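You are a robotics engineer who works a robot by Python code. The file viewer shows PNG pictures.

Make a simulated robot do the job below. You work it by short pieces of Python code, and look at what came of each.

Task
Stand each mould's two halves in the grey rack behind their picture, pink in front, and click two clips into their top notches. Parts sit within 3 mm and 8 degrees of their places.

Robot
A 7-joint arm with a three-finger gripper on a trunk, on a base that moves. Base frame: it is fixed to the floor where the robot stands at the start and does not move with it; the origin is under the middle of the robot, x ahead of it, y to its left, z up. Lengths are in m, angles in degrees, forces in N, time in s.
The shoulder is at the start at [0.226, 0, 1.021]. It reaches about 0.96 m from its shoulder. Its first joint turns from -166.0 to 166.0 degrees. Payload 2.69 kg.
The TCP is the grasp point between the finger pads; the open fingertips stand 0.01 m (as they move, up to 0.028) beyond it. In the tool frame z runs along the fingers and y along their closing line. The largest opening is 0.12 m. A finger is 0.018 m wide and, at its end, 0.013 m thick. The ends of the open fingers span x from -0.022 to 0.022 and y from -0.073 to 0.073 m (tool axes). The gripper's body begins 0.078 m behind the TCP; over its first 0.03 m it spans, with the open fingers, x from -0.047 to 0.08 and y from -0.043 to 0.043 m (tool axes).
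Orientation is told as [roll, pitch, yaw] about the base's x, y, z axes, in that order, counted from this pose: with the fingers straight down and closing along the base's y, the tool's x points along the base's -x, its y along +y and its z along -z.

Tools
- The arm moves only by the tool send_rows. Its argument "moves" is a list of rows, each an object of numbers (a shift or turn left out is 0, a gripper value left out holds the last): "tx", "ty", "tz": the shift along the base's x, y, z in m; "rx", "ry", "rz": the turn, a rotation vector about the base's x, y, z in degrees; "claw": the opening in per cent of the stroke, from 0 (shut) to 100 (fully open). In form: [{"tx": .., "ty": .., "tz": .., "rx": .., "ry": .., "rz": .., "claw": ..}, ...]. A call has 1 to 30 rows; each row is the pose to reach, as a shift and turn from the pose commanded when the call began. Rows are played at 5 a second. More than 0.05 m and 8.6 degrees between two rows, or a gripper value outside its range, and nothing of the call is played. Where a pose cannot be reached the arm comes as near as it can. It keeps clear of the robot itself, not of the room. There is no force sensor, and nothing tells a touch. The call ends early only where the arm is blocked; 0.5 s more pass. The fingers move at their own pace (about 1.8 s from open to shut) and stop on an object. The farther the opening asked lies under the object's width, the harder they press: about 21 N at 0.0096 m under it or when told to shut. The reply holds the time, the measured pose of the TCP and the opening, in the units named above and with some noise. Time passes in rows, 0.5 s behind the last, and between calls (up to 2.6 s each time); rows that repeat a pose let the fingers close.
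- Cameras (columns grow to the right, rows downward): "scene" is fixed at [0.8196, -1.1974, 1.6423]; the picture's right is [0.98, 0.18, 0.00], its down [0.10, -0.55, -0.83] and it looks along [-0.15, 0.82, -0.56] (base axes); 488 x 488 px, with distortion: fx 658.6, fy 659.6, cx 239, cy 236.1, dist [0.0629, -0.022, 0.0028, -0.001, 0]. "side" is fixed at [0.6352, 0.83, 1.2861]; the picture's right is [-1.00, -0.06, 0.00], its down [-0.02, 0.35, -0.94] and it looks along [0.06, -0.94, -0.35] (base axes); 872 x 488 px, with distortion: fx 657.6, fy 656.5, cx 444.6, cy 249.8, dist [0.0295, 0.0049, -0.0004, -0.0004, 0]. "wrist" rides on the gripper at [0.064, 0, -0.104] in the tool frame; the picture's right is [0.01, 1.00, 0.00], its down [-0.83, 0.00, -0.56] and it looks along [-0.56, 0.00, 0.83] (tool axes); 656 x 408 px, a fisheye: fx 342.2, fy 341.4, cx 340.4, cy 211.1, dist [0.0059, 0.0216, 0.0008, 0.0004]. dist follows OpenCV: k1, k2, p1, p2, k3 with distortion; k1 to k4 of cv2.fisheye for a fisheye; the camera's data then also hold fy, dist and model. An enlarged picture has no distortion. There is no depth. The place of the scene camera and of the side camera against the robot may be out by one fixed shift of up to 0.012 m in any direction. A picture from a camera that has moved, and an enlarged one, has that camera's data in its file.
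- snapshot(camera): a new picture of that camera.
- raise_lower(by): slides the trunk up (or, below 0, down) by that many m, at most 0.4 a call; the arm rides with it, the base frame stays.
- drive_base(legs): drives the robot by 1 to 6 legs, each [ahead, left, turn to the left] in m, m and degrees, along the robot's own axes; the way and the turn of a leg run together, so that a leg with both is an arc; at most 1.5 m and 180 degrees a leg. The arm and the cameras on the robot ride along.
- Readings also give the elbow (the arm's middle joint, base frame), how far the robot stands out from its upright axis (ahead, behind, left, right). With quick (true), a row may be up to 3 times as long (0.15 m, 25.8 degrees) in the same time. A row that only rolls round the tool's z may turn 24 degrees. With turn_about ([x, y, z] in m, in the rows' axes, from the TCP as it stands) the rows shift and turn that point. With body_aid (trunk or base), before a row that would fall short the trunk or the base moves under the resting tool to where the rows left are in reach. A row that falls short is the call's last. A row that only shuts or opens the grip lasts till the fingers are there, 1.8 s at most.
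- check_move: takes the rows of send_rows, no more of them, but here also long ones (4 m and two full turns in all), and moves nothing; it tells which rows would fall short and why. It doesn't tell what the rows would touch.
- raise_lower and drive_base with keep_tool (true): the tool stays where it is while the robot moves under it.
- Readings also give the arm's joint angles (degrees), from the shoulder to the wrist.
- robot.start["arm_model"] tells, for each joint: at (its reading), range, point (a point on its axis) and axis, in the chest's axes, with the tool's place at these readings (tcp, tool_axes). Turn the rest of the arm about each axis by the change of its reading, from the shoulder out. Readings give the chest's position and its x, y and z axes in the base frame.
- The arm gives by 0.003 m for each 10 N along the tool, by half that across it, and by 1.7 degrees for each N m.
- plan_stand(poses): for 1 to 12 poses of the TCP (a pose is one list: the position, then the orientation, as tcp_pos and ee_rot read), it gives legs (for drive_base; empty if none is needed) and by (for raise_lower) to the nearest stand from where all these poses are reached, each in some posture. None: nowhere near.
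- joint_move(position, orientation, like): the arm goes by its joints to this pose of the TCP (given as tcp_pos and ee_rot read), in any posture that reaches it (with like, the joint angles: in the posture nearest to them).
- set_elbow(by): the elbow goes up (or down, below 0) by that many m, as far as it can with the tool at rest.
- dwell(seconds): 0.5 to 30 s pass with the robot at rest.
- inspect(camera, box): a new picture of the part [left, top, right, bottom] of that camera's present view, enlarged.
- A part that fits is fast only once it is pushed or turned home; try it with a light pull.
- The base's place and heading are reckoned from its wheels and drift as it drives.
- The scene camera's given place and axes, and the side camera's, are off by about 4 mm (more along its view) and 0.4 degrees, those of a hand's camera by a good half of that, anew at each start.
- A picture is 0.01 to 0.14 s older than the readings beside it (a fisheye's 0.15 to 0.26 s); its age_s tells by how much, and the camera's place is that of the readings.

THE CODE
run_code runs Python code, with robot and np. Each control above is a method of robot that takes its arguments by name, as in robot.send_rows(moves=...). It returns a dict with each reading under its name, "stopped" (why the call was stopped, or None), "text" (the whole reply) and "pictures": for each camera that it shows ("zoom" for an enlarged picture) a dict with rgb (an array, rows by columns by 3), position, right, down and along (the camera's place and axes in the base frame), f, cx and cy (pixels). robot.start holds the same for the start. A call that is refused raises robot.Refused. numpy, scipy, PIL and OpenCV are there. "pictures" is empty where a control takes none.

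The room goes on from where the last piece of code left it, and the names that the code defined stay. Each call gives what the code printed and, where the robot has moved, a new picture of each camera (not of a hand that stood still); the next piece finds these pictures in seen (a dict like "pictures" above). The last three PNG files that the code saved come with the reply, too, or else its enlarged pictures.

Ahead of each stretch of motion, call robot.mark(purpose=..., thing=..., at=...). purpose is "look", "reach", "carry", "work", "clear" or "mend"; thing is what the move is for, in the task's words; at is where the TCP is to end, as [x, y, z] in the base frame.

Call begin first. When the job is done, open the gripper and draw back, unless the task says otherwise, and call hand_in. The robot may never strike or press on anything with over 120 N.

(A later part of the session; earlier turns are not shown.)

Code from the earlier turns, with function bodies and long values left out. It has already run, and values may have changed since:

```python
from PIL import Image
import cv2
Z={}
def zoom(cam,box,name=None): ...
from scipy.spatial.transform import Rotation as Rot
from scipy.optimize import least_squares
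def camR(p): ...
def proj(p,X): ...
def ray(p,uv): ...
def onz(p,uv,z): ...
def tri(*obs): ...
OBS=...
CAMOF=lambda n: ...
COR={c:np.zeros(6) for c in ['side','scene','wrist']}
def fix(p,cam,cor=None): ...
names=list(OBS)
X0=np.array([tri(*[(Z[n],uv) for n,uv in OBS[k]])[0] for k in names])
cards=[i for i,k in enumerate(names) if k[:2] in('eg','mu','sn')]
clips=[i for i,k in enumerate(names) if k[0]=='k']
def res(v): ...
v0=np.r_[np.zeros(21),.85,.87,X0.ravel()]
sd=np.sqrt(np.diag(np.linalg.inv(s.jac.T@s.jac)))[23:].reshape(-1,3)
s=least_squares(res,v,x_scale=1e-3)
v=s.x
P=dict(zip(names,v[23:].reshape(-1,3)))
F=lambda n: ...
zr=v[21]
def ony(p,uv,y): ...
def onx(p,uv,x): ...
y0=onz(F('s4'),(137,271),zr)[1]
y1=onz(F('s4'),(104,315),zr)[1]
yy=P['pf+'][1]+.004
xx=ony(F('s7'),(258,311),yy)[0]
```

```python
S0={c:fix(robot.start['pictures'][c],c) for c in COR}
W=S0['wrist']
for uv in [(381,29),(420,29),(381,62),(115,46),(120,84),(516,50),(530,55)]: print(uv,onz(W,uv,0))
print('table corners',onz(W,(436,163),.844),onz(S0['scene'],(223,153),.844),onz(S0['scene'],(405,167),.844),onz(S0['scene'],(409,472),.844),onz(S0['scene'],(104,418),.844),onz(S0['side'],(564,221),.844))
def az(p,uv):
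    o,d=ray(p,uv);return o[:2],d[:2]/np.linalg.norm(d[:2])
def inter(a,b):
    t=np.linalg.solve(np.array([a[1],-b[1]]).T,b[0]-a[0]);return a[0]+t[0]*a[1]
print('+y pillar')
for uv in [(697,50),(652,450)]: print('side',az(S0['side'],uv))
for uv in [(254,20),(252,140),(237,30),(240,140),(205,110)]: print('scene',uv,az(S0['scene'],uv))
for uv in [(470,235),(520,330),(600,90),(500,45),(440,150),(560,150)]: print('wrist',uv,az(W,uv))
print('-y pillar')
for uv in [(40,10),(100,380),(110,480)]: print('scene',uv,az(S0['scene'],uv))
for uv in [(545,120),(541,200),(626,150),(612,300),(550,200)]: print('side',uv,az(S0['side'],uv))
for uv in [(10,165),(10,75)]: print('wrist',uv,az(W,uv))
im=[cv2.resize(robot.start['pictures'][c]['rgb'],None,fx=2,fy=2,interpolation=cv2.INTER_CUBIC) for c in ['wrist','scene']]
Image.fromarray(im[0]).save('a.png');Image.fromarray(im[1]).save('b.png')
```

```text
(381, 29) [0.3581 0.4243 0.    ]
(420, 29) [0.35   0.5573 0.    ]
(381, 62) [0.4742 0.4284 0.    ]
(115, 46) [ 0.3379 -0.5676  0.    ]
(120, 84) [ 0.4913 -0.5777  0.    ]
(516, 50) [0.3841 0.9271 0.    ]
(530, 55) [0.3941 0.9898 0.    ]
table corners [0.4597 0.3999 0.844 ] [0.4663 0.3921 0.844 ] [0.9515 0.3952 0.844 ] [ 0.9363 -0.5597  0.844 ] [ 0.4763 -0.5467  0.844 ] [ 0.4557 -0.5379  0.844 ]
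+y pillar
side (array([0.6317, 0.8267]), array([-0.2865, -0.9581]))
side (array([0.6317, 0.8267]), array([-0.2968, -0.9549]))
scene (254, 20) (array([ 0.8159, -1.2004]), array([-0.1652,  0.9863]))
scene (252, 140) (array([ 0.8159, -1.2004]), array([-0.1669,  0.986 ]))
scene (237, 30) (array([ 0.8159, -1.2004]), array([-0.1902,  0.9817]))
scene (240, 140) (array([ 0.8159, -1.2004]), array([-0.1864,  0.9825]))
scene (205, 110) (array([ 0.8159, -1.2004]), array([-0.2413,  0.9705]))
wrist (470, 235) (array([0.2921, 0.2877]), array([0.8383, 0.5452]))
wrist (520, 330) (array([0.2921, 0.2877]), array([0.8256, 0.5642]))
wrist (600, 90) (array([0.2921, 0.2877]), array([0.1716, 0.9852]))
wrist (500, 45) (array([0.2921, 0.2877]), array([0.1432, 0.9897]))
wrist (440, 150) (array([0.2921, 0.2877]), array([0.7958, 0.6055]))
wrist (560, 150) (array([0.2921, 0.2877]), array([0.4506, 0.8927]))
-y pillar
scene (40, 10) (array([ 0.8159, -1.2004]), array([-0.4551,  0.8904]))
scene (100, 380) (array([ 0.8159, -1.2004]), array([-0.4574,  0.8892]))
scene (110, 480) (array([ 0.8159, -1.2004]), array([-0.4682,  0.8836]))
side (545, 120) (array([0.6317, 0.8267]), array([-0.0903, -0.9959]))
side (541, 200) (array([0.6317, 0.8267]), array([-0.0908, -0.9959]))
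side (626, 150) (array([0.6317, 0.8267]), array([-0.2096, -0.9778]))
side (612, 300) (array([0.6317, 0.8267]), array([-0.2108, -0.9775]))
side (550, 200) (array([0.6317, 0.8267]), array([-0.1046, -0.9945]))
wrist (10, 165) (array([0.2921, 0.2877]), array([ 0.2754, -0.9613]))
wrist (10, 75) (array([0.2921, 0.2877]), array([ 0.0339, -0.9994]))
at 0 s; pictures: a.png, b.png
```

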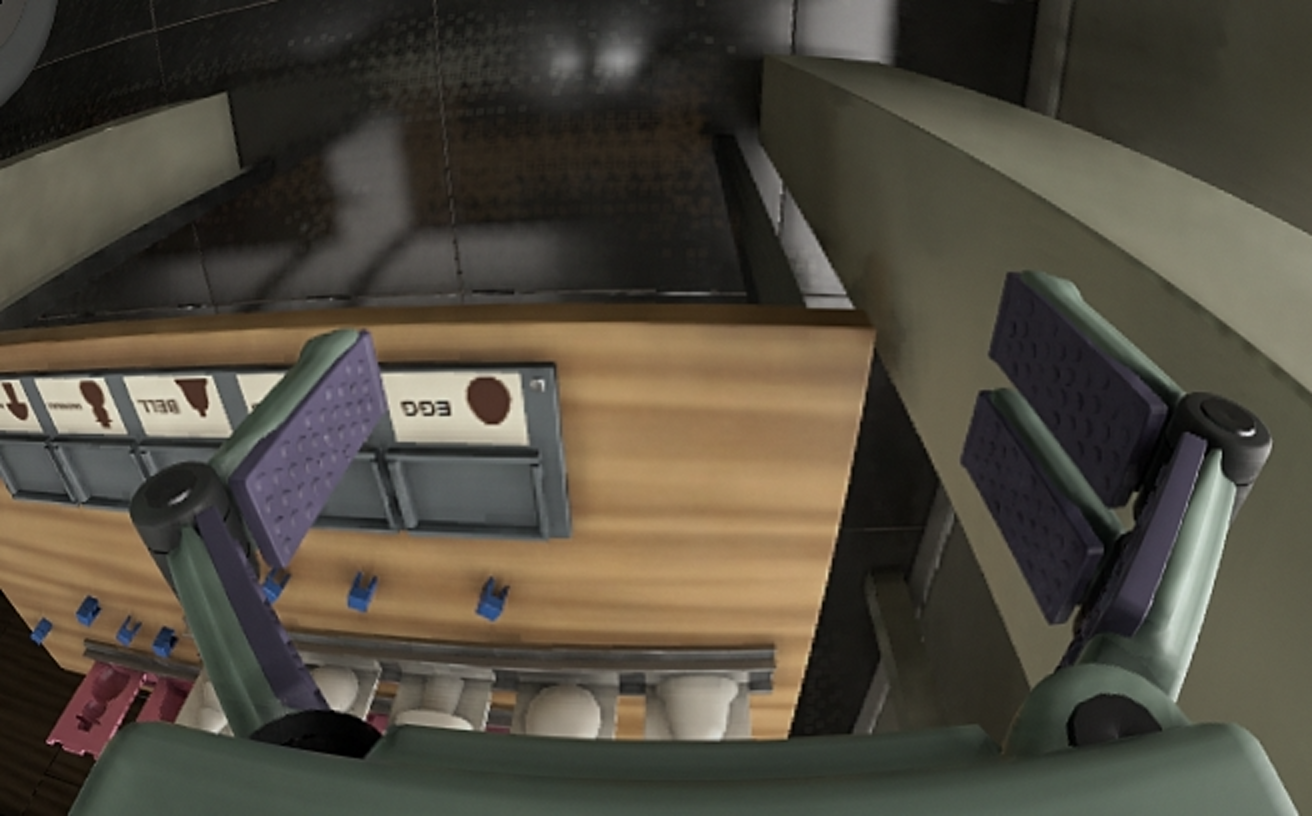

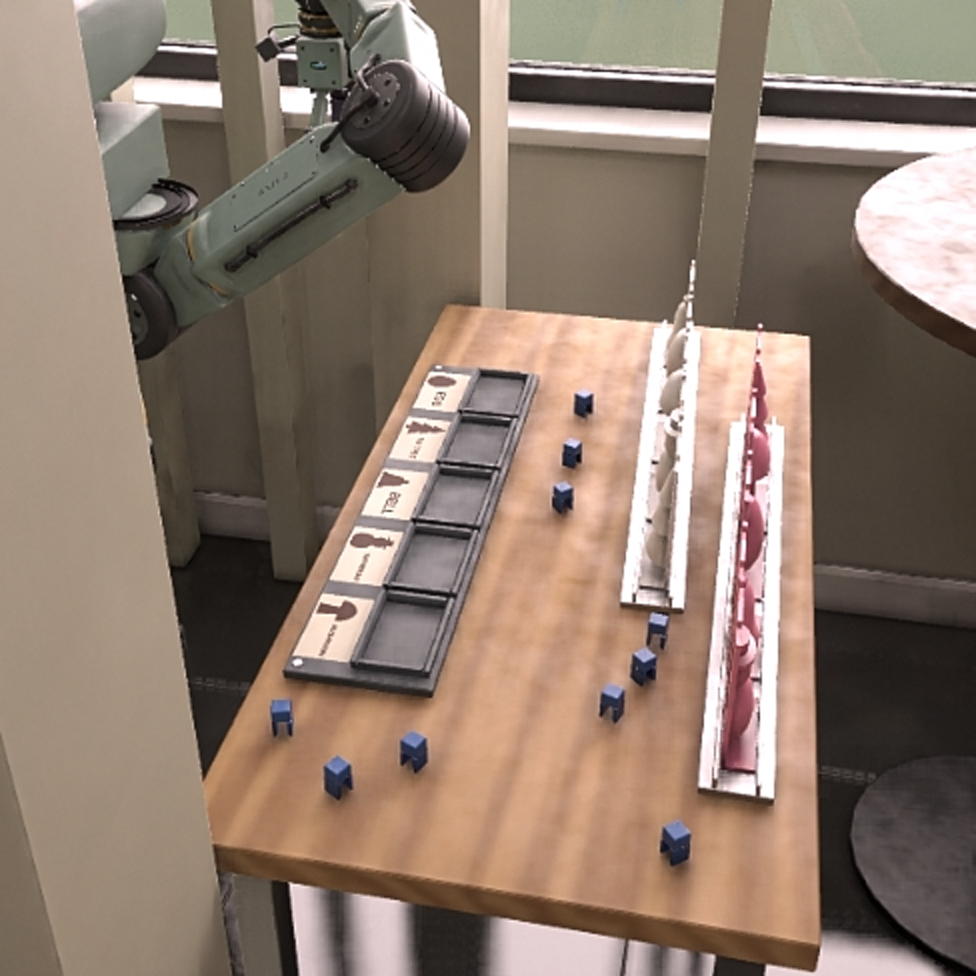

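```python
zoom('side',[305,195,375,275],'s10')
zoom('side',[310,245,380,325],'s11')
zoom('scene',[335,225,415,305],'c13')
AM=robot.start['arm_model']
R0=np.diag([-1.,1,-1])
def Rtool(yaw=0,tilt=(0,0,0)):
    return Rot.from_rotvec(np.radians(tilt)).as_matrix()@Rot.from_euler('z',yaw,degrees=True).as_matrix()@R0
def eul(R): return Rot.from_matrix(R@R0.T).as_euler('xyz',degrees=True)
def Rof(e): return Rot.from_euler('xyz',e,degrees=True).as_matrix()@R0
poses=[[.868,-.37,1.02,0,0,90],[.868,-.37,1.14,0,0,90],[.795,.30,.98,0,0,90],[.795,.30,1.1,0,0,90],[.83,-.5,.89,0,0,30],[.497,-.425,.89,0,0,90],[.578,-.08,1.0,0,0,-90],[.58,.15,1.0,0,0,-90],[.875,.08,1.15,0,0,90]]
print(robot.plan_stand(poses=poses))
print(robot.check_move(moves=[dict(tx=.3,ty=-.15,tz=0.05,rz=45),dict(tx=.44,ty=-.1,tz=-.1,rz=90)]))
```

```text
{'stopped': None, 'text': 'legs: [[0.15, -0.075, 0.0]]\nby: 0.0', 'legs': [[0.15, -0.075, 0.0]], 'by': 0.0, 'pictures': {}}
{'stopped': None, 'text': 'would fall short: row 2 (row 2: joint 6, 7 at its end (1 is at the shoulder); short by 0.152 m and 32.0 degrees; another posture of the arm reaches the last pose; with body_aid the robot looks for a place from which the rows are in reach)', 'would fall short': 'row 2 (row 2: joint 6, 7 at its end (1 is at the shoulder); short by 0.152 m and 32.0 degrees; another posture of the arm reaches the last pose; with body_aid the robot looks for a place from which the rows are in reach)', 'pictures': {}}
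at 0 s; pictures: scene, wrist, side, 029_zoom.png, 030_zoom.png, 031_zoom.png
```

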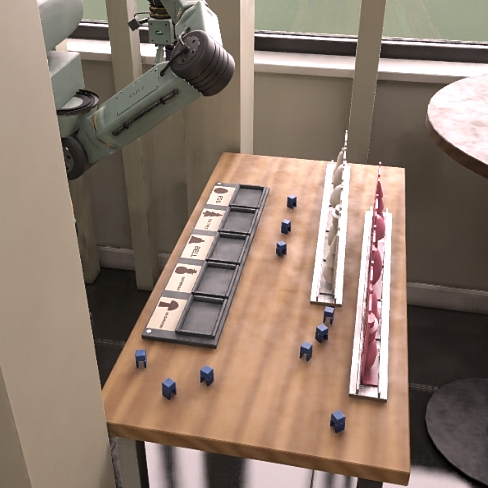

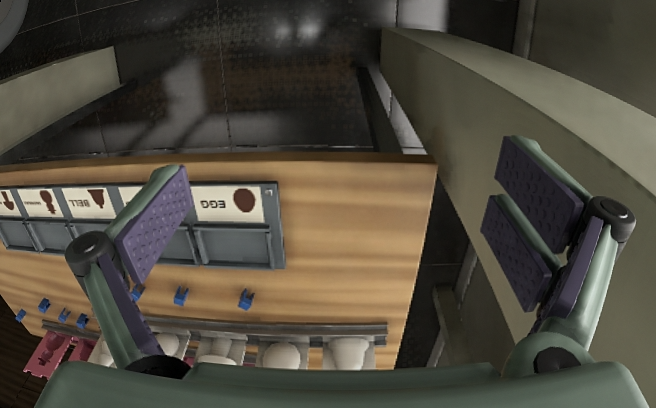

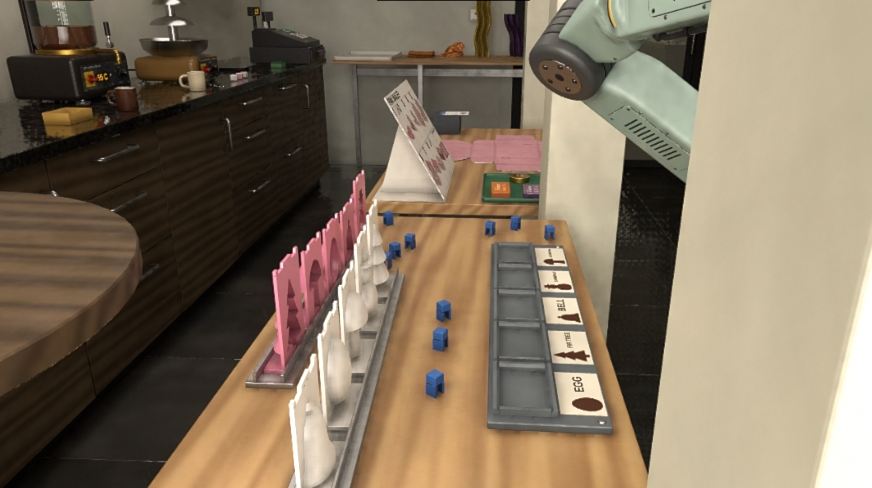

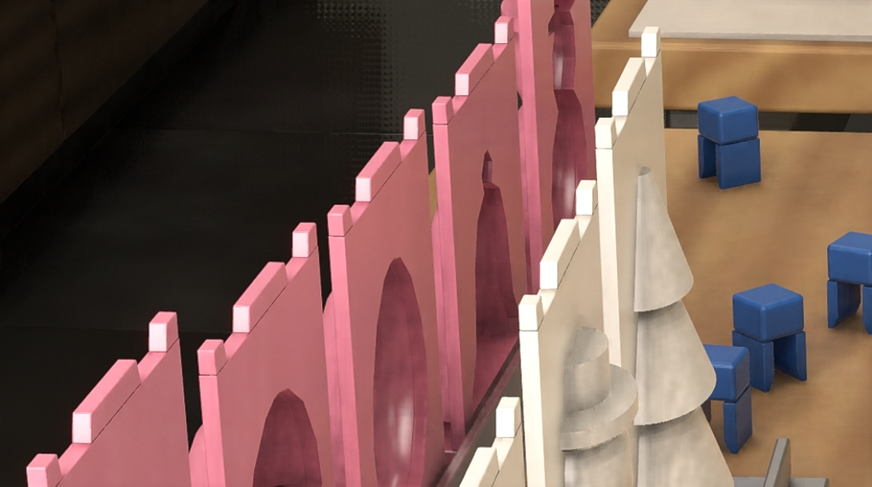

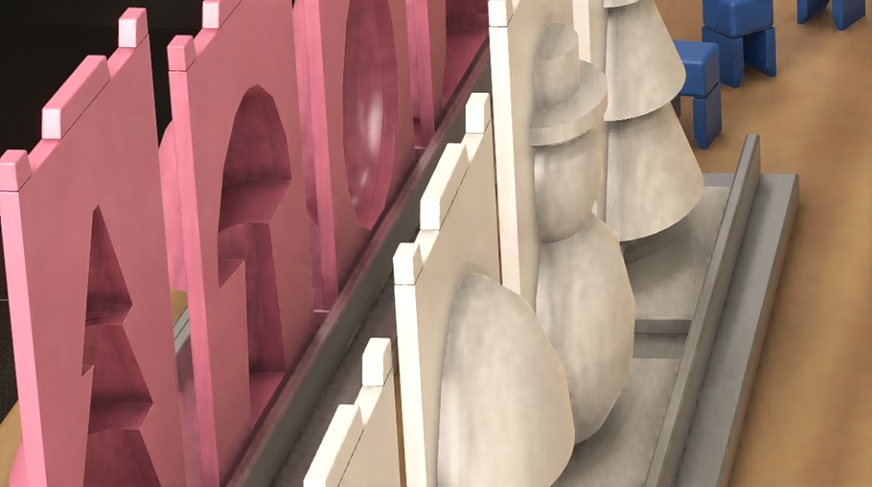

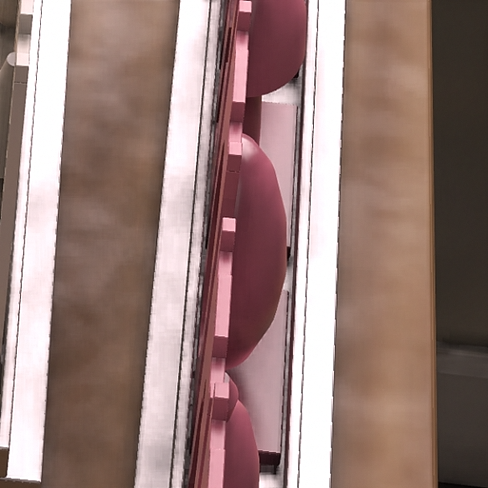

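```python
TAB={
'P_fir':[('s10',1,(43,457)),('s10',-1,(164,315)),('c6',1,(427,260)),('c6',-1,(420,366))],
'P_mush':[('s10',1,(211,343)),('s10',-1,(305,226)),('c6',1,(410,458))],
'P_egg':[('s10',1,(339,208)),('s10',-1,(415,112)),('c13',1,(245,5)),('c13',-1,(236,144))],
'P_bell':[('s10',1,(443,99)),('s10',-1,(505,18)),('c13',1,(229,224))],
'P_snow':[('s6',1,(371,126)),('s6',-1,(423,63)),('c7',-1,(240,143))],
'W_fir':[('s10',1,(605,120)),('s10',-1,(652,30)),('c12',-1,(143,396))],
'W_snow':[('s10',1,(531,298)),('s10',-1,(587,183))],
'W_mush':[('s11',1,(407,247)),('s11',-1,(479,96))],
'W_egg':[('s11',-1,(378,341)),('s2',1,(389,12)),('c6',1,(215,170))],
'W_bell':[('s8',1,(343,346)),('s8',-1,(471,62)),('c6',1,(224,66)),('c6',-1,(217,147))]}
def Rz(a): return Rot.from_euler('z',a,degrees=True).as_matrix()
PL={}
for k,o in TAB.items():
    def r_(v): return np.concatenate([proj(F(n),v[:3]+Rz(v[3])@[0,.041*sg,0])[0]-uv for n,sg,uv in o])
    s_=least_squares(r_,[.83,0,.98,0],x_scale=[.01,.01,.01,1]);PL[k]=s_.x;print(k,s_.x,np.round(s_.fun,1))
```

```text
P_fir [ 0.874   0.0786  0.9879 -0.9387] [-0.1  1.6  0.4 -1.7  0.  -1.   0.4  0.9]
P_mush [ 0.8719 -0.0337  0.9694 -0.843 ] [ 0.5  1.3  0.  -1.2  0.8 -0.2]
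P_egg [ 0.8694 -0.1434  0.9641 -0.978 ] [-0.8  0.9 -0.8 -1.3 -0.7 -2.8 -1.2  3. ]
P_bell [ 0.8672 -0.2565  0.9577 -1.0913] [-0.9  0.4  0.  -0.6 -0.9  0.2]
P_snow [ 0.8655 -0.3712  0.9805 -1.0945] [-0.   0.9  1.2 -0.7  1.3 -0.2]
W_fir [ 0.8032 -0.1446  0.9877  0.9834] [-0.   1.4  0.  -1.6  0.   0.1]
W_snow [ 0.8043 -0.0497  0.976   1.146 ] [-0. -0.  0. -0.]
W_mush [0.8019 0.0655 0.9644 0.9798] [ 0. -0. -0.  0.]
W_egg [0.797  0.1894 0.9636 1.2837] [ 0.  -1.   0.4  1.8  0.5  0. ]
W_bell [0.7947 0.303  0.9576 1.2679] [-0.2  1.   0.2 -1.2 -0.4 -2.2  0.3  2.4]
at 0 s; pictures: none, as the robot has not moved
```

```python
AX=np.array(AM['axis']);AX/=np.linalg.norm(AX,axis=1)[:,None];PT=np.array(AM['point']);Q0=np.array(AM['at']);RG=np.array(AM['range'])
TA=np.array(AM['tool_axes']).T
def fk(q,chest):
    R=np.eye(3);t=np.zeros(3);pts=[]
    for i in range(7):
        pts.append(R@PT[i]+t+chest)
        Ri=Rot.from_rotvec(AX[i]*np.radians(q[i]-Q0[i])).as_matrix()
        t=t+R@(PT[i]-Ri@PT[i]);R=R@Ri
    return R@AM['tcp']+t+chest,R@TA,np.array(pts)
def ik(p,R,q0,chest,w=0.002,qref=None):
    qref=q0 if qref is None else qref
    def r_(q):
        a,b,_=fk(q,chest)
        return np.r_[(a-p)*100,Rot.from_matrix(b@R.T).as_rotvec()*30,(q-qref)*w]
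    s=least_squares(r_,np.clip(q0,RG[:,0]+.01,RG[:,1]-.01),bounds=(RG[:,0],RG[:,1]))
    return s.x,np.linalg.norm(s.fun[:6])
ch0=np.array([.1268,0,1.0205])
print(fk(Q0,ch0))
for dx in(.10,.13):
  ch=ch0+[dx,-.08,.0]
  print('dx',dx)
  for name,p in dict(Wbell=[.795,.303,.975],WbellUp=[.78,.28,1.08],Wfir=[.803,-.145,1.0],Pfir=[.874,.08,1.0],PfirUp=[.874,.08,1.14],Psnow=[.865,-.37,1.0],PsnowUp=[.865,-.37,1.06],egg=[.58,.148,.98],bell=[.576,-.076,.975],bellUp=[.576,-.076,1.12],mush=[.572,-.3,.99],k7=[.83,-.5,.885],k10=[.497,-.425,.885],k9=[.56,-.48,.885],k3=[.686,-.055,.885]).items():
    q,e=ik(np.array(p),Rtool(0),np.array([20,100,-40,90,-30,90,-20.]),ch)
    print(name,np.round(q),round(e,3),fk(q,ch)[2][3])
```

```text
(array([0.3573, 0.2879, 1.0916]), array([[-1.    ,  0.001 ,  0.    ],
       [ 0.001 ,  1.    ,  0.0002],
       [ 0.    ,  0.0002, -1.    ]]), array([[ 0.2268,  0.    ,  1.1205],
       [ 0.2268,  0.    ,  1.0205],
       [ 0.3172, -0.0146,  1.0777],
       [ 0.5222, -0.0186,  1.2284],
       [ 0.4856,  0.0856,  1.2766],
       [ 0.3573,  0.2879,  1.327 ],
       [ 0.3573,  0.2879,  1.257 ]]))
dx 0.1
Wbell [  -3.  106.  -82.   69.  -78.  103. -105.] 0.002 [ 0.6693 -0.0247  1.1228]
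WbellUp [  -4.  113.  -76.   63.  -74.  112. -107.] 0.002 [ 0.6511 -0.0257  1.1712]
Wfir [  56.   98.  -65.   98.  -78.  113. -134.] 0.001 [ 0.5509 -0.3565  1.0852]
Pfir [  24.  106.  -76.   76.  -77.  107. -123.] 0.001 [ 0.6561 -0.1869  1.1253]
PfirUp [  16.  121.  -80.   55.  -68.  115. -133.] 0.003 [ 0.6298 -0.1306  1.2115]
Psnow [  61.   99.  -69.   66.  -90.  113. -172.] 0.703 [ 0.5281 -0.3718  1.0924]
PsnowUp [  59.  106.  -69.   62.  -86.  115. -172.] 1.748 [ 0.5293 -0.3586  1.1309]
egg [ 21.  98. -61. 125. -65. 108. -70.] 0.001 [ 0.668  -0.1791  1.0885]
bell [ 63.  90. -50. 140. -57. 115. -96.] 0.001 [ 0.5132 -0.3893  1.041 ]
bellUp [  68.  112.  -40.  121.  -41.  115. -106.] 0.002 [ 0.4679 -0.3728  1.1792]
mush [ 102.   93.  -56.  126.  -65.  115. -149.] 0.002 [ 0.2808 -0.4366  1.0599]
k7 [  75.   96.  -83.   75.  -90.   96. -172.] 6.075 [ 0.4512 -0.4169  1.0633]
k10 [ 120.   80.  -67.  126.  -85.  115. -172.] 2.104 [ 0.1772 -0.4057  0.9718]
k9 [ 110.   83.  -69.  114.  -90.  113. -172.] 4.185 [ 0.236  -0.4286  0.9879]
k3 [  59.   90.  -73.  129.  -79.  104. -109.] 0.001 [ 0.5394 -0.3726  1.0283]
dx 0.13
Wbell [  -2.  106.  -80.   76.  -77.  103. -100.] 0.001 [ 0.7008 -0.0351  1.1228]
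WbellUp [  -2.  113.  -74.   70.  -72.  112. -101.] 0.002 [ 0.6833 -0.0368  1.1701]
Wfir [  59.   96.  -62.  104.  -76.  115. -130.] 0.001 [ 0.5678 -0.3686  1.0757]
Pfir [  26.  105.  -74.   84.  -77.  107. -118.] 0.001 [ 0.6815 -0.2039  1.1207]
PfirUp [  21.  120.  -75.   64.  -67.  115. -127.] 0.002 [ 0.655  -0.1561  1.2106]
Psnow [  67.  104.  -74.   72.  -81.  109. -171.] 0.002 [ 0.5244 -0.3864  1.1148]
PsnowUp [  64.  107.  -69.   66.  -82.  115. -172.] 0.631 [ 0.5362 -0.3723  1.1354]
egg [ 19.  98. -59. 129. -63. 108. -64.] 0.001 [ 0.7003 -0.1693  1.0902]
bell [ 64.  89. -46. 144. -53. 115. -92.] 0.001 [ 0.5385 -0.3922  1.0388]
bellUp [  70.  111.  -36.  124.  -37.  115. -102.] 0.002 [ 0.4874 -0.3784  1.1778]
mush [ 107.   93.  -54.  130.  -63.  115. -150.] 0.002 [ 0.279  -0.4312  1.0587]
k7 [  79.   95.  -82.   80.  -90.   97. -172.] 5.501 [ 0.4577 -0.4252  1.0588]
k10 [ 124.   80.  -67.  129.  -84.  115. -172.] 3.036 [ 0.1825 -0.3935  0.9739]
k9 [ 113.   81.  -68.  117.  -90.  115. -172.] 4.741 [ 0.2449 -0.4214  0.979 ]
k3 [  61.   87.  -70.  134.  -78.  106. -105.] 0.001 [ 0.5621 -0.3777  1.0141]
at 0 s; pictures: none, as the robot has not moved
```

```python
RGs=RG.copy()
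def ik_el(p,R,ez,q0,chest,free7=True):
    lo=RG[:,0].copy();hi=RG[:,1].copy()
    if free7: lo[6]=-400;hi[6]=400
    def r_(q):
        a,b,pts=fk(q,chest)
        return np.r_[(a-p)*100,Rot.from_matrix(b@R.T).as_rotvec()*30,(pts[3][2]-ez)*.3]
    s=least_squares(r_,np.clip(q0,lo+.01,hi-.01),bounds=(lo,hi))
    return s.x,np.linalg.norm(s.fun[:6])
ch=ch0+[.12,-.08,.01]
pts=dict(Wbell=[.795,.303,.975],Wegg=[.797,.19,.98],Wmush=[.80,.08,.985],Wfir=[.803,-.145,1.005],Pfir=[.874,.08,1.005],Pbell=[.867,-.257,.975],Psnow=[.865,-.37,1.0],PsnowUp=[.865,-.37,1.04],egg=[.58,.148,.98],fir=[.578,.036,1.005],bell=[.576,-.076,.975],snow=[.574,-.188,1.0],mush=[.572,-.3,.99],k7=[.83,-.5,.885],k10=[.497,-.425,.885],k9=[.56,-.48,.885],k3=[.686,-.055,.885],k1=[.684,.143,.885])
for name,p in pts.items():
    for ez in(1.08,1.16,1.24):
        q,e=ik_el(np.array(p),Rtool(0),ez,np.array([40,105,-50,100,-50,100,-100.]),ch)
        print(name,np.round(q),round(e,3),fk(q,ch)[2][3])
```

```text
Wbell [  -4.   96.  -70.   74.  -90.  111. -100.] 0.0 [ 0.7002 -0.0208  1.08  ]
Wbell [  -1.  111.  -89.   74.  -70.   96. -103.] 0.0 [ 0.6817 -0.0368  1.16  ]
Wbell [  -4.  124. -108.   74.  -52.   85. -109.] 0.0 [ 0.6486 -0.0275  1.2228]
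Wegg [  14.   96.  -68.   91.  -83.  111. -101.] 0.0 [ 0.7014 -0.1315  1.08  ]
Wegg [  17.  110.  -82.   91.  -69.   97. -104.] 0.0 [ 0.6778 -0.147   1.16  ]
Wegg [  18.  124.  -96.   91.  -56.   85. -110.] 0.0 [ 0.6438 -0.1374  1.2288]
Wmush [  30.   96.  -66.  100.  -80.  112. -106.] 0.0 [ 0.673  -0.2282  1.08  ]
Wmush [  34.  110.  -78.  100.  -68.   98. -111.] 0.0 [ 0.6439 -0.2406  1.16  ]
Wmush [  36.  124.  -89.  100.  -56.   85. -117.] 0.0 [ 0.6087 -0.2268  1.2322]
Wfir [  58.   96.  -63.  102.  -78.  115. -131.] 0.0 [ 0.5638 -0.3649  1.0815]
Wfir [  63.  110.  -74.  102.  -67.  101. -136.] 0.0 [ 0.5276 -0.3653  1.16  ]
Wfir [  67.  124.  -84.  102.  -56.   88. -143.] 0.0 [ 0.4971 -0.3379  1.2347]
Pfir [  23.   97.  -66.   82.  -86.  115. -119.] 0.0 [ 0.6872 -0.1887  1.0863]
Pfir [  27.  110.  -81.   82.  -71.  101. -122.] 0.0 [ 0.6618 -0.2017  1.16  ]
Pfir [  27.  124.  -97.   82.  -55.   89. -128.] 0.0 [ 0.6302 -0.1869  1.2283]
Pbell [  61.   96.  -70.   85.  -85.  111. -154.] 0.0 [ 0.5508 -0.3746  1.08  ]
Pbell [  64.  111.  -85.   85.  -70.   96. -157.] 0.0 [ 0.5259 -0.3663  1.16  ]
Pbell [  63.  124. -100.   85.  -55.   84. -163.] 0.0 [ 0.5139 -0.3339  1.2266]
Psnow [  63.   96.  -66.   71.  -92.  115. -172.] 0.0 [ 0.5365 -0.3832  1.0844]
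Psnow [  67.  111.  -86.   71.  -72.  100. -174.] 0.0 [ 0.5112 -0.375   1.16  ]
Psnow [  65.  124. -106.   71.  -53.   88. -180.] 0.0 [ 0.5046 -0.3418  1.2239]
PsnowUp [  62.  103.  -68.   66.  -87.  115. -173.] 0.0 [ 0.5376 -0.3735  1.1215]
PsnowUp [  65.  110.  -79.   66.  -75.  107. -174.] 0.0 [ 0.5222 -0.3686  1.16  ]
PsnowUp [  65.  124. -101.   66.  -55.   95. -181.] 0.0 [ 0.5081 -0.338   1.2261]
egg [ 19.  95. -60. 129. -66. 110. -65.] 0.0 [ 0.6943 -0.1673  1.08  ]
egg [ 26. 109. -65. 129. -60.  96. -72.] 0.0 [ 0.6626 -0.1998  1.16  ]
egg [ 33. 124. -70. 129. -52.  83. -81.] 0.0 [ 0.6107 -0.2116  1.24  ]
fir [ 39.  94. -49. 136. -55. 113. -73.] 0.0 [ 0.643  -0.2816  1.08  ]
fir [ 49. 108. -54. 136. -52.  99. -84.] 0.0 [ 0.5879 -0.3165  1.16  ]
fir [ 60. 122. -57. 136. -45.  86. -96.] 0.0 [ 0.5173 -0.3206  1.24  ]
bell [ 69.  94. -51. 144. -55. 108. -98.] 0.0 [ 0.4989 -0.4044  1.08  ]
bell [  80.  108.  -55.  144.  -51.   95. -109.] 0.0 [ 0.4361 -0.4057  1.16  ]
bell [  91.  122.  -56.  144.  -45.   81. -120.] 0.0 [ 0.3727 -0.3737  1.24  ]
snow [  92.   94.  -49.  138.  -55.  112. -125.] 0.0 [ 0.3637 -0.4379  1.08  ]
snow [ 102.  108.  -54.  138.  -51.   99. -136.] 0.0 [ 0.3025 -0.4148  1.16  ]
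snow [ 114.  122.  -56.  138.  -45.   85. -148.] 0.0 [ 0.2561 -0.3606  1.24  ]
mush [ 108.   95.  -57.  130.  -64.  111. -152.] 0.0 [ 0.2671 -0.4293  1.08  ]
mush [ 116.  109.  -63.  130.  -58.   98. -159.] 0.0 [ 0.2296 -0.3968  1.16  ]
mush [ 123.  123.  -67.  130.  -51.   84. -169.] 0.0 [ 0.2131 -0.3428  1.24  ]
k7 [  74.   98.  -87.   65.  -84.   96. -189.] 0.0 [ 0.4814 -0.412   1.08  ]
k7 [  71.  113. -113.   65.  -59.   81. -194.] 0.0 [ 0.4889 -0.3864  1.16  ]
k7 [  62.  124. -139.   65.  -35.   71. -203.] 0.0 [ 0.5157 -0.3449  1.2098]
k10 [ 131.   97.  -78.  127.  -78.   95. -183.] 0.0 [ 0.1412 -0.3735  1.08  ]
k10 [ 133.  111.  -85.  127.  -70.   82. -187.] 0.0 [ 0.1451 -0.3509  1.16  ]
k10 [ 133.  124.  -91.  127.  -62.   70. -192.] 0.0 [ 0.1683 -0.3223  1.2311]
k9 [ 118.   97.  -81.  112.  -80.   95. -186.] 0.0 [ 0.2074 -0.4101  1.08  ]
k9 [ 120.  111.  -91.  112.  -70.   82. -189.] 0.0 [ 0.212  -0.3896  1.16  ]
k9 [ 118.  124. -100.  112.  -60.   70. -195.] 0.0 [ 0.2348 -0.3624  1.2268]
k3 [  63.   97.  -77.  133.  -76.   95. -109.] 0.0 [ 0.5384 -0.3827  1.08  ]
k3 [  66.  110.  -82.  133.  -70.   82. -113.] 0.0 [ 0.5164 -0.372   1.16  ]
k3 [  67.  124.  -88.  133.  -62.   69. -119.] 0.0 [ 0.4947 -0.3406  1.2331]
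k1 [ 28.  97. -79. 121. -79.  95. -85.] 0.0 [ 0.6781 -0.2164  1.08  ]
k1 [ 30. 111. -87. 121. -71.  82. -89.] 0.0 [ 0.6562 -0.2154  1.16  ]
k1 [ 29. 124. -95. 121. -62.  70. -95.] 0.0 [ 0.6253 -0.1968  1.2295]
at 0 s; pictures: none, as the robot has not moved
```

```python
robot.mark(purpose='reach',thing='pink snowman half',at=[0.865,-0.371,1.0])
r=robot.drive_base(legs=[[0.11,-0.04,0]])
print(r['text'])
for i in range(4):
    r=robot.snapshot(camera='wrist');print(r['text'].replace('\n',' | '), r['pictures']['wrist']['position'],r['pictures']['wrist']['along'])
```

```text
clock: 1.5
tcp_pos: [0.4652, 0.248, 1.0911]
ee_rot: [-0.1, -0.1, 0.0]
finger_gap: 0.12
joint angles: [9.2, 122.0, -54.7, 116.2, -45.0, 101.9, -57.5]
elbow: [0.6304, -0.0567, 1.2315]
trunk travel left (down, up): [-0.598, 0.015]
robot x, y, heading: [0.1138, -0.0405, -0.1]
stands out: [0.601, 0.306, 0.369, 0.306]
chest position: [0.2351, -0.0399, 1.0209]
chest axes: [[1.0, 0.0012, -0.0005], [-0.0012, 1.0, 0.0002], [0.0005, -0.0002, 1.0]]
taken [0.4001 0.2487 1.1965] [ 0.5564  0.0023 -0.831 ]
taken [0.4001 0.2487 1.1965] [ 0.5564  0.0023 -0.831 ]
taken [0.4001 0.2487 1.1965] [ 0.5564  0.0023 -0.831 ]
taken [0.4001 0.2487 1.1965] [ 0.5564  0.0023 -0.831 ]
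at 1 s; pictures: scene, wrist, side
```

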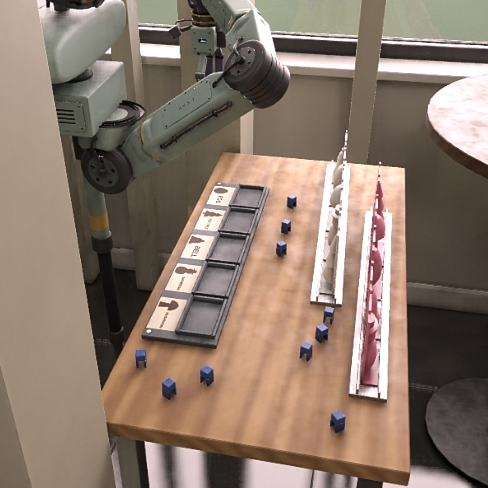

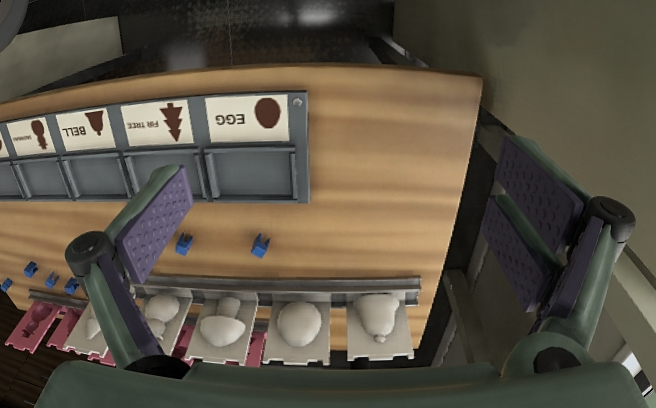

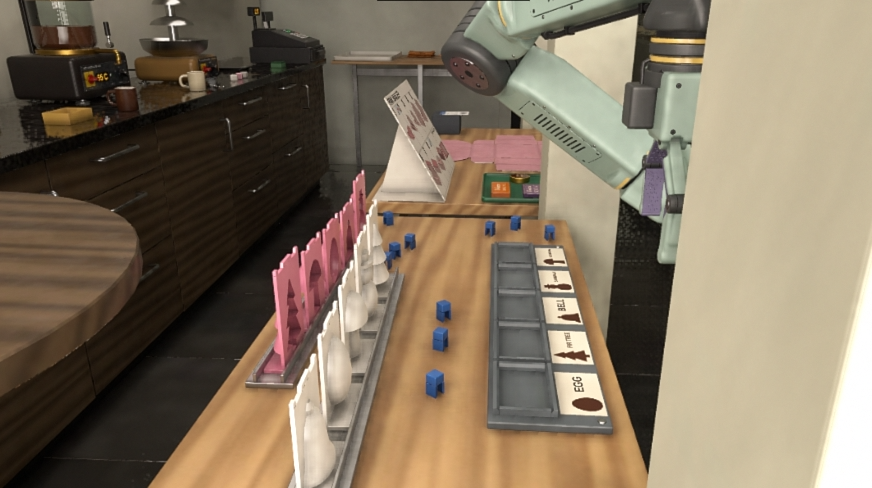

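```python
zoom('wrist',[190,80,320,210],'w4')
zoom('wrist',[255,260,425,380],'w5')
zoom('wrist',[0,90,200,210],'w6')
for k in ['egg_i-','egg_o-','egg_o+','egg_i+','pin_e']: print(k,proj(F('w4'),P[k]))
for k in ['mu_i+','mu_o+','sn_i-','sn_o-']: print(k,proj(F('w6'),P[k]))
for k in ['wb+','wb-']: print(k,proj(F('w5'),P[k]))
```

```text
egg_i- [[137.303  336.1234]]
egg_o- [[ 87.8811 113.6654]]
egg_o+ [[495.7016 120.6425]]
egg_i+ [[511.538  342.0731]]
pin_e [[542.9577 158.8954]]
mu_i+ [[ 85.2456 357.5943]]
mu_o+ [[ 15.1949 268.7604]]
sn_i- [[121.5039 357.6619]]
sn_o- [[ 54.6121 269.2791]]
wb+ [[592.7248 467.5813]]
wb- [[366.1176 472.0156]]
at 1 s; pictures: 041_zoom.png, 042_zoom.png, 043_zoom.png
```

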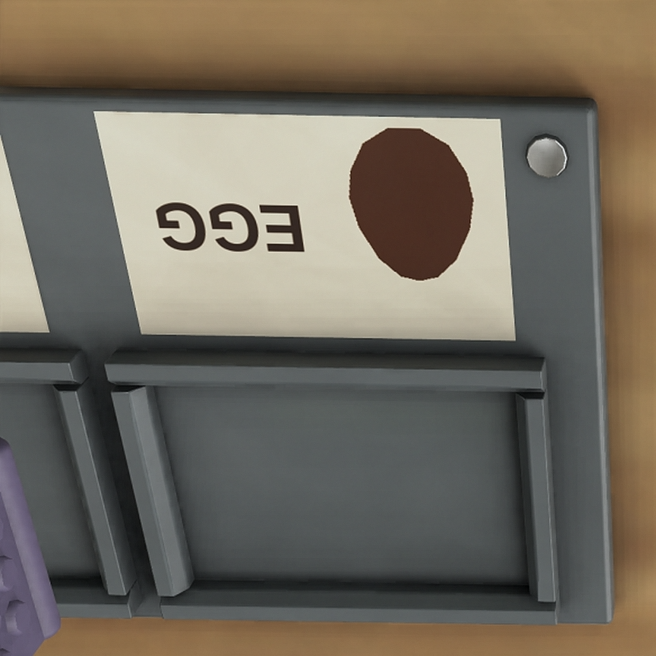

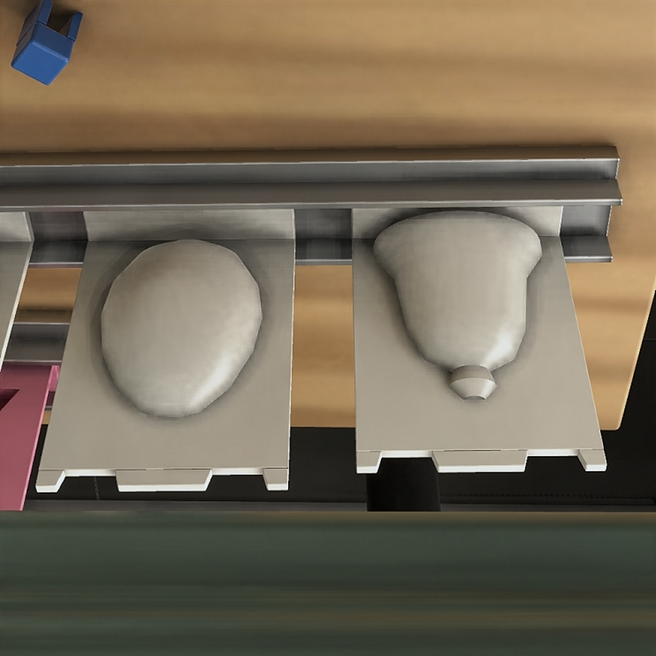

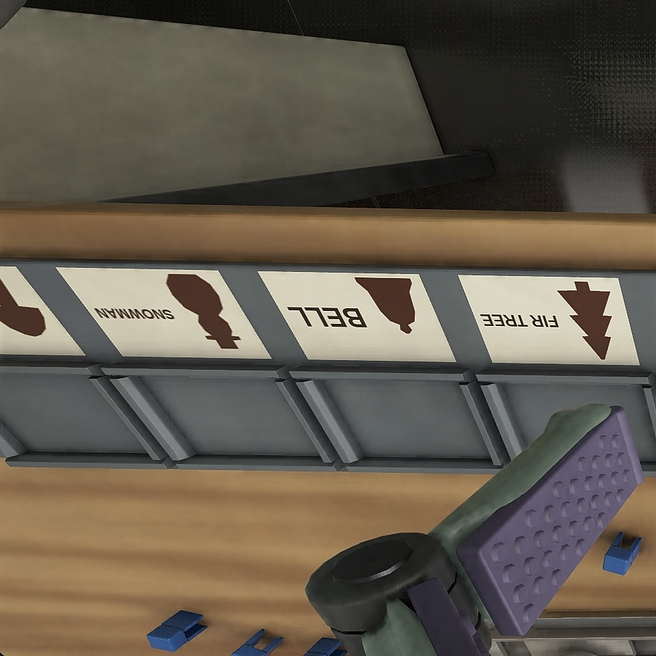

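```python
from scipy.interpolate import PchipInterpolator
# state vector: x,y,z,yaw,tilt_y,tilt_x
CMD=np.array([0.4646,0.2483,1.0916,-0.05,0,0]);CLAW=100.
def Rs(s): return Rot.from_rotvec(np.radians([s[5],s[4],0])).as_matrix()@Rz(s[3])@R0
def st(p,yaw,ty=0,tx=0): return np.array([p[0],p[1],p[2],yaw,ty,tx],float)
LOG=[]
def path(wps,vmax=.04,amax=8.3,ease=(2,3),start=None):
    W=np.array([CMD if start is None else start]+[np.array(w,float) for w in wps])
    cost=lambda D:np.maximum(np.linalg.norm(D[:,:3],axis=1)/vmax,np.linalg.norm(D[:,3:],axis=1)/amax)
    u=np.r_[0,np.cumsum(np.maximum(cost(np.diff(W,axis=0)),1e-3)**.7)]
    D=PchipInterpolator(u,W)(np.linspace(0,u[-1],600))
    c=np.r_[0,np.cumsum(cost(np.diff(D,axis=0)))];L=c[-1]
    for n in range(1,200):
        i=np.arange(n)
        sp=np.minimum(1,np.minimum((i+1)/(ease[0]+1),((n-i)/(ease[1]+1))**1.3))
        if sp.sum()>=L:break
    cs=np.cumsum(sp)/sp.sum()*L
    out=np.array([np.interp(cs,c,D[:,j]) for j in range(6)]).T;out[-1]=W[-1]
    return out
def rows_of(S,claws=None,start=None):
    s0=CMD if start is None else start;rows=[]
    for i,s in enumerate(S):
        rv=np.degrees(Rot.from_matrix(Rs(s)@Rs(s0).T).as_rotvec());d=s[:3]-s0[:3]
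        row=dict(tx=d[0],ty=d[1],tz=d[2],rx=rv[0],ry=rv[1],rz=rv[2])
        if claws is not None and claws[i] is not None: row['claw']=claws[i]
        rows.append({k:round(float(x),5) for k,x in row.items()})
    return rows
def play(S,claws=None,check=True):
    global CMD,CLAW,LAST
    S=np.array(S)
    nchunk=int(np.ceil(len(S)/30));b=np.linspace(0,len(S),nchunk+1).astype(int)
    for a,e in zip(b[:-1],b[1:]):
        rows=rows_of(S[a:e],None if claws is None else claws[a:e])
        if check:
            c=robot.check_move(moves=rows)
            if 'row' in str(c.get('would fall short','')): print('NOT PLAYED',c['text']);raise RuntimeError('short')
        r=robot.send_rows(moves=rows);LAST=r
        if r['stopped']: print('STOPPED',r['text']);raise RuntimeError('stopped')
        CMD=S[e-1].copy();LOG.append((CMD.copy(),r))
    print('cmd',CMD,'n',len(S),'| tcp',r['tcp_pos'],r['ee_rot'],'gap',r['finger_gap'],'q',r['joint angles'],'elbow',r['elbow'],'trunk',r['trunk travel left (down, up)'],'t',r['clock'])
    return r
def go(wps,claw=None,claw_from=0,**k):
    S=path(wps,**k)
    cl=None if claw is None else [claw if i>=claw_from else None for i in range(len(S))]
    return play(S,cl)
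S=path([st([.66,-.10,1.09],-55),st([.8655,-.371,1.05],-91)])
print(len(S),robot.check_move(moves=rows_of(S))['text'])
robot.mark(purpose='reach',thing='pink snowman half',at=[0.865,-0.371,1.0])
r=go([st([.66,-.07,1.09],-55)],claw=25)
```

```text
22 every row is in reach
cmd [  0.66  -0.07   1.09 -55.     0.     0.  ] n 13 | tcp [0.6595, -0.0729, 1.0903] [0.0, 0.2, -54.9] gap 0.0299 q [70.8, 111.6, -51.8, 114.9, -51.6, 111.4, -65.8] elbow [0.4694, -0.3371, 1.1706] trunk [-0.598, 0.015] t 4.6
at 5 s; pictures: scene, wrist, side
```

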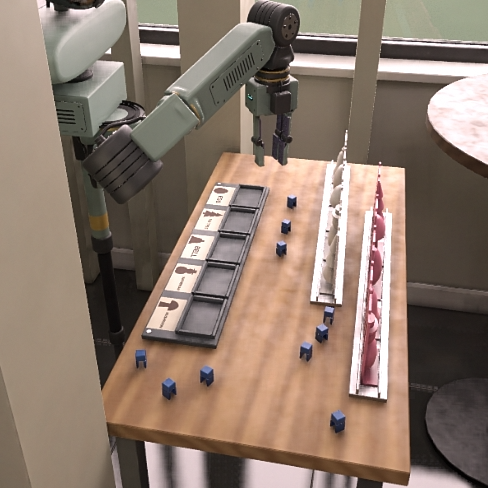

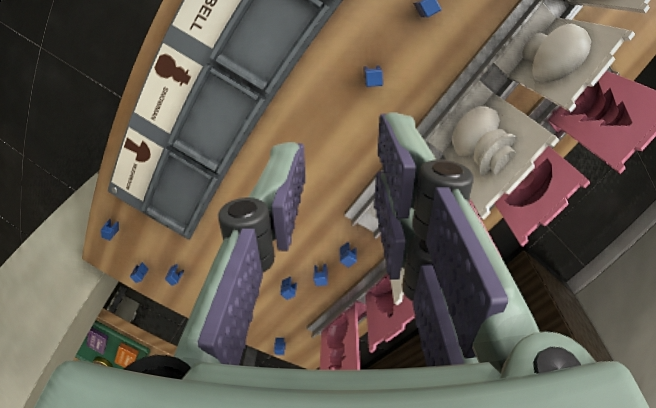

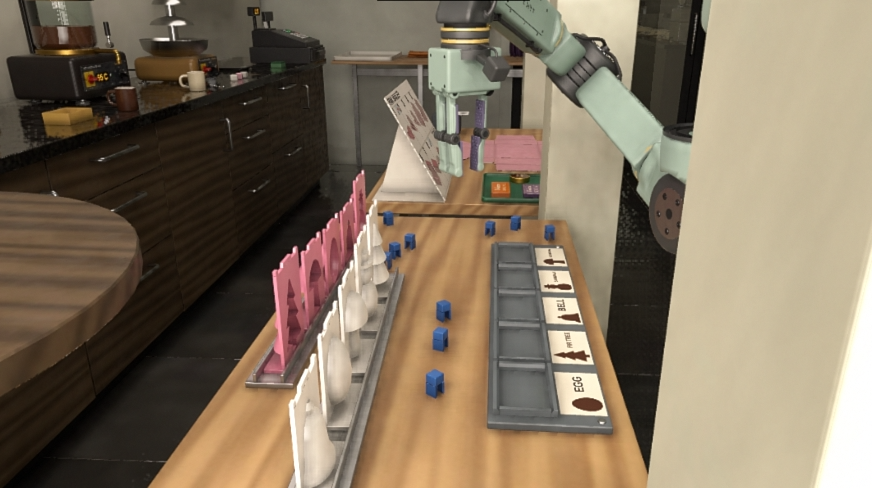

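```python
print({k:v for k,v in seen['wrist'].items() if k!='rgb'});print({k:v for k,v in LAST['pictures']['wrist'].items() if k!='rgb'} if 'wrist' in LAST['pictures'] else None)
zoom('wrist',[90,35,270,295],'w7')
zoom('wrist',[260,230,370,365],'w8')
zoom('side',[420,100,510,190],'s12')
for k in ['mu_i-','mu_o-','mu_i+','mu_o+','sn_i-','sn_o-','pin_m','k8','k9','k10']: print(k,proj(F('w7'),P[k]))
for k in ['k5','k6','k7']: print(k,proj(F('w8'),P[k]))
```

```text
{'position': array([ 0.6221, -0.0198,  1.1956]), 'right': array([0.8152, 0.5791, 0.0008]), 'down': array([ 0.4817, -0.6789,  0.5541]), 'along': array([ 0.3214, -0.4514, -0.8325]), 'f': 342.2, 'cx': 340.4, 'cy': 211.1, 'fy': 341.4, 'dist': array([0.0059, 0.0216, 0.0008, 0.0004]), 'model': 'fisheye', 'age_s': 0.207}
None
mu_i- [[295.369  434.1073]]
mu_o- [[205.408  389.8716]]
mu_i+ [[344.1319 323.2424]]
mu_o+ [[246.3434 267.8871]]
sn_i- [[357.1486 291.6145]]
sn_o- [[257.4762 233.542 ]]
pin_m [[214.6189 409.5255]]
k8 [[363.3664 603.9598]]
k9 [[270.0017 604.648 ]]
k10 [[187.2463 510.9732]]
k5 [[359.3263 232.0069]]
k6 [[210.8745 296.078 ]]
k7 [[161.9804 581.5315]]
at 5 s; pictures: 048_zoom.png, 049_zoom.png, 050_zoom.png
```

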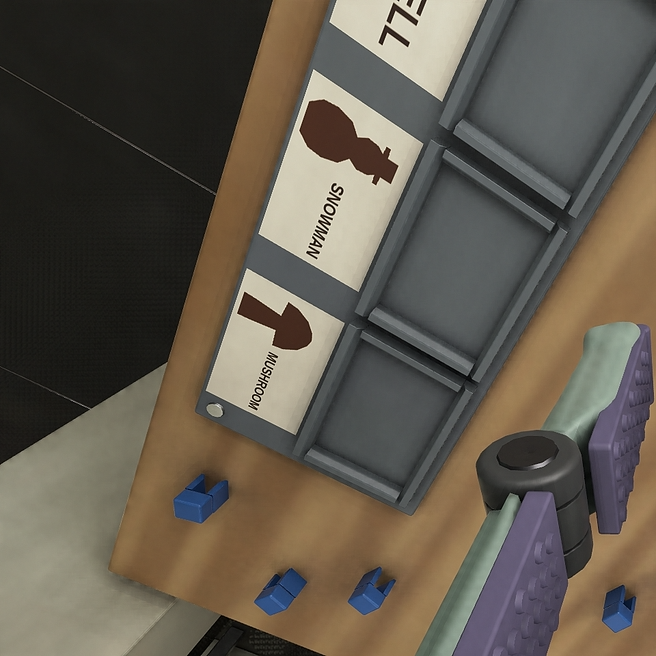

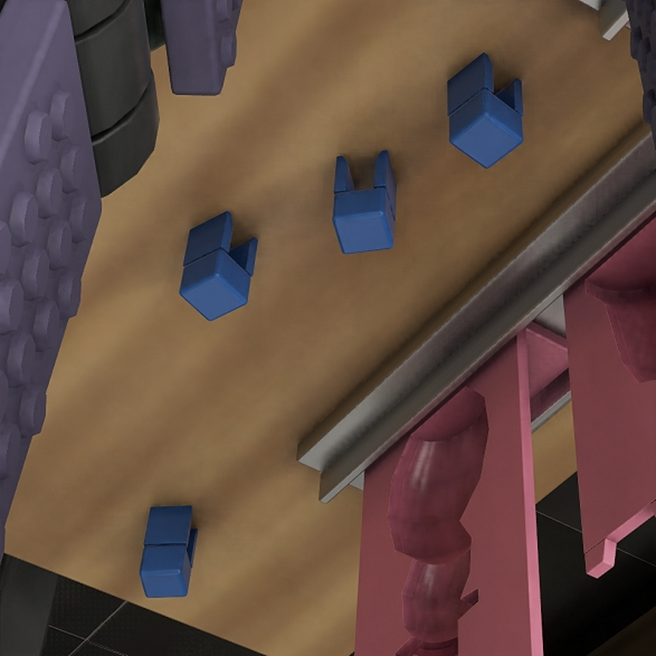

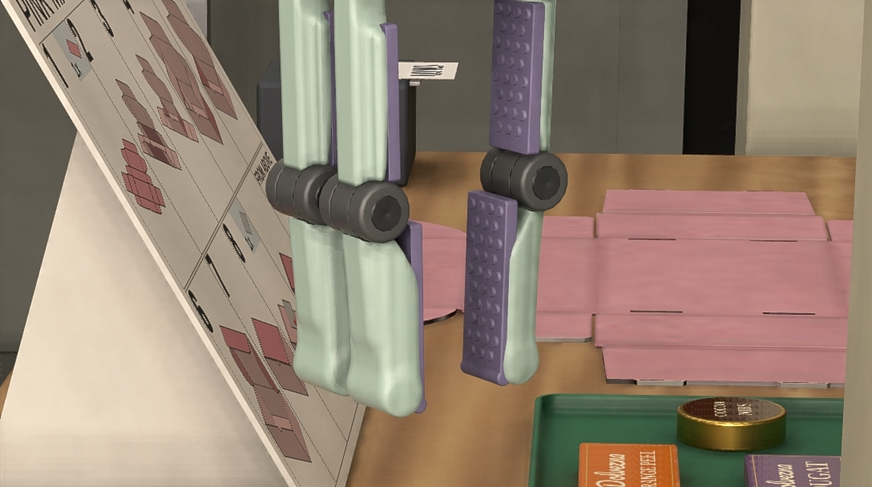

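```python
def onplane(p,uv,p0,n):
    o,d=ray(p,uv);return o+d*((np.array(p0)-o)@n)/(d@n)
tc=np.array([.6593,-.0722,1.091]);Rt=Rtool(-54.85)
for uv in [(463,372),(503,383),(469,192),(508,200)]:
    X=onplane(F('s12'),uv,tc-Rt[:,1]*.015,Rt[:,1]);print(uv,X,Rt.T@(X-tc))
r=go([st([.80,-.28,1.065],-85),st([.8655,-.369,1.035],-91)])
zoom('wrist',[270,90,410,300],'w9')
zoom('side',[325,135,405,205],'s13')
zoom('scene',[335,240,415,320],'c14')
```

```text
(463, 372) [ 0.6505 -0.0858  1.0646] [-0.0061 -0.015   0.0264]
(503, 383) [ 0.6399 -0.0707  1.0655] [ 0.0124 -0.015   0.0255]
(469, 192) [ 0.6496 -0.0845  1.112 ] [-0.0045 -0.015  -0.021 ]
(508, 200) [ 0.6395 -0.0701  1.1128] [ 0.0131 -0.015  -0.0218]
cmd [  0.8655  -0.369    1.035  -91.       0.       0.    ] n 12 | tcp [0.8631, -0.3689, 1.0373] [-0.2, 0.2, -90.8] gap 0.0299 q [61.0, 109.6, -79.9, 54.4, -79.2, 109.5, -92.0] elbow [0.5255, -0.3167, 1.1511] trunk [-0.598, 0.015] t 7.4
at 7 s; pictures: scene, wrist, side, 053_zoom.png, 054_zoom.png, 055_zoom.png
```

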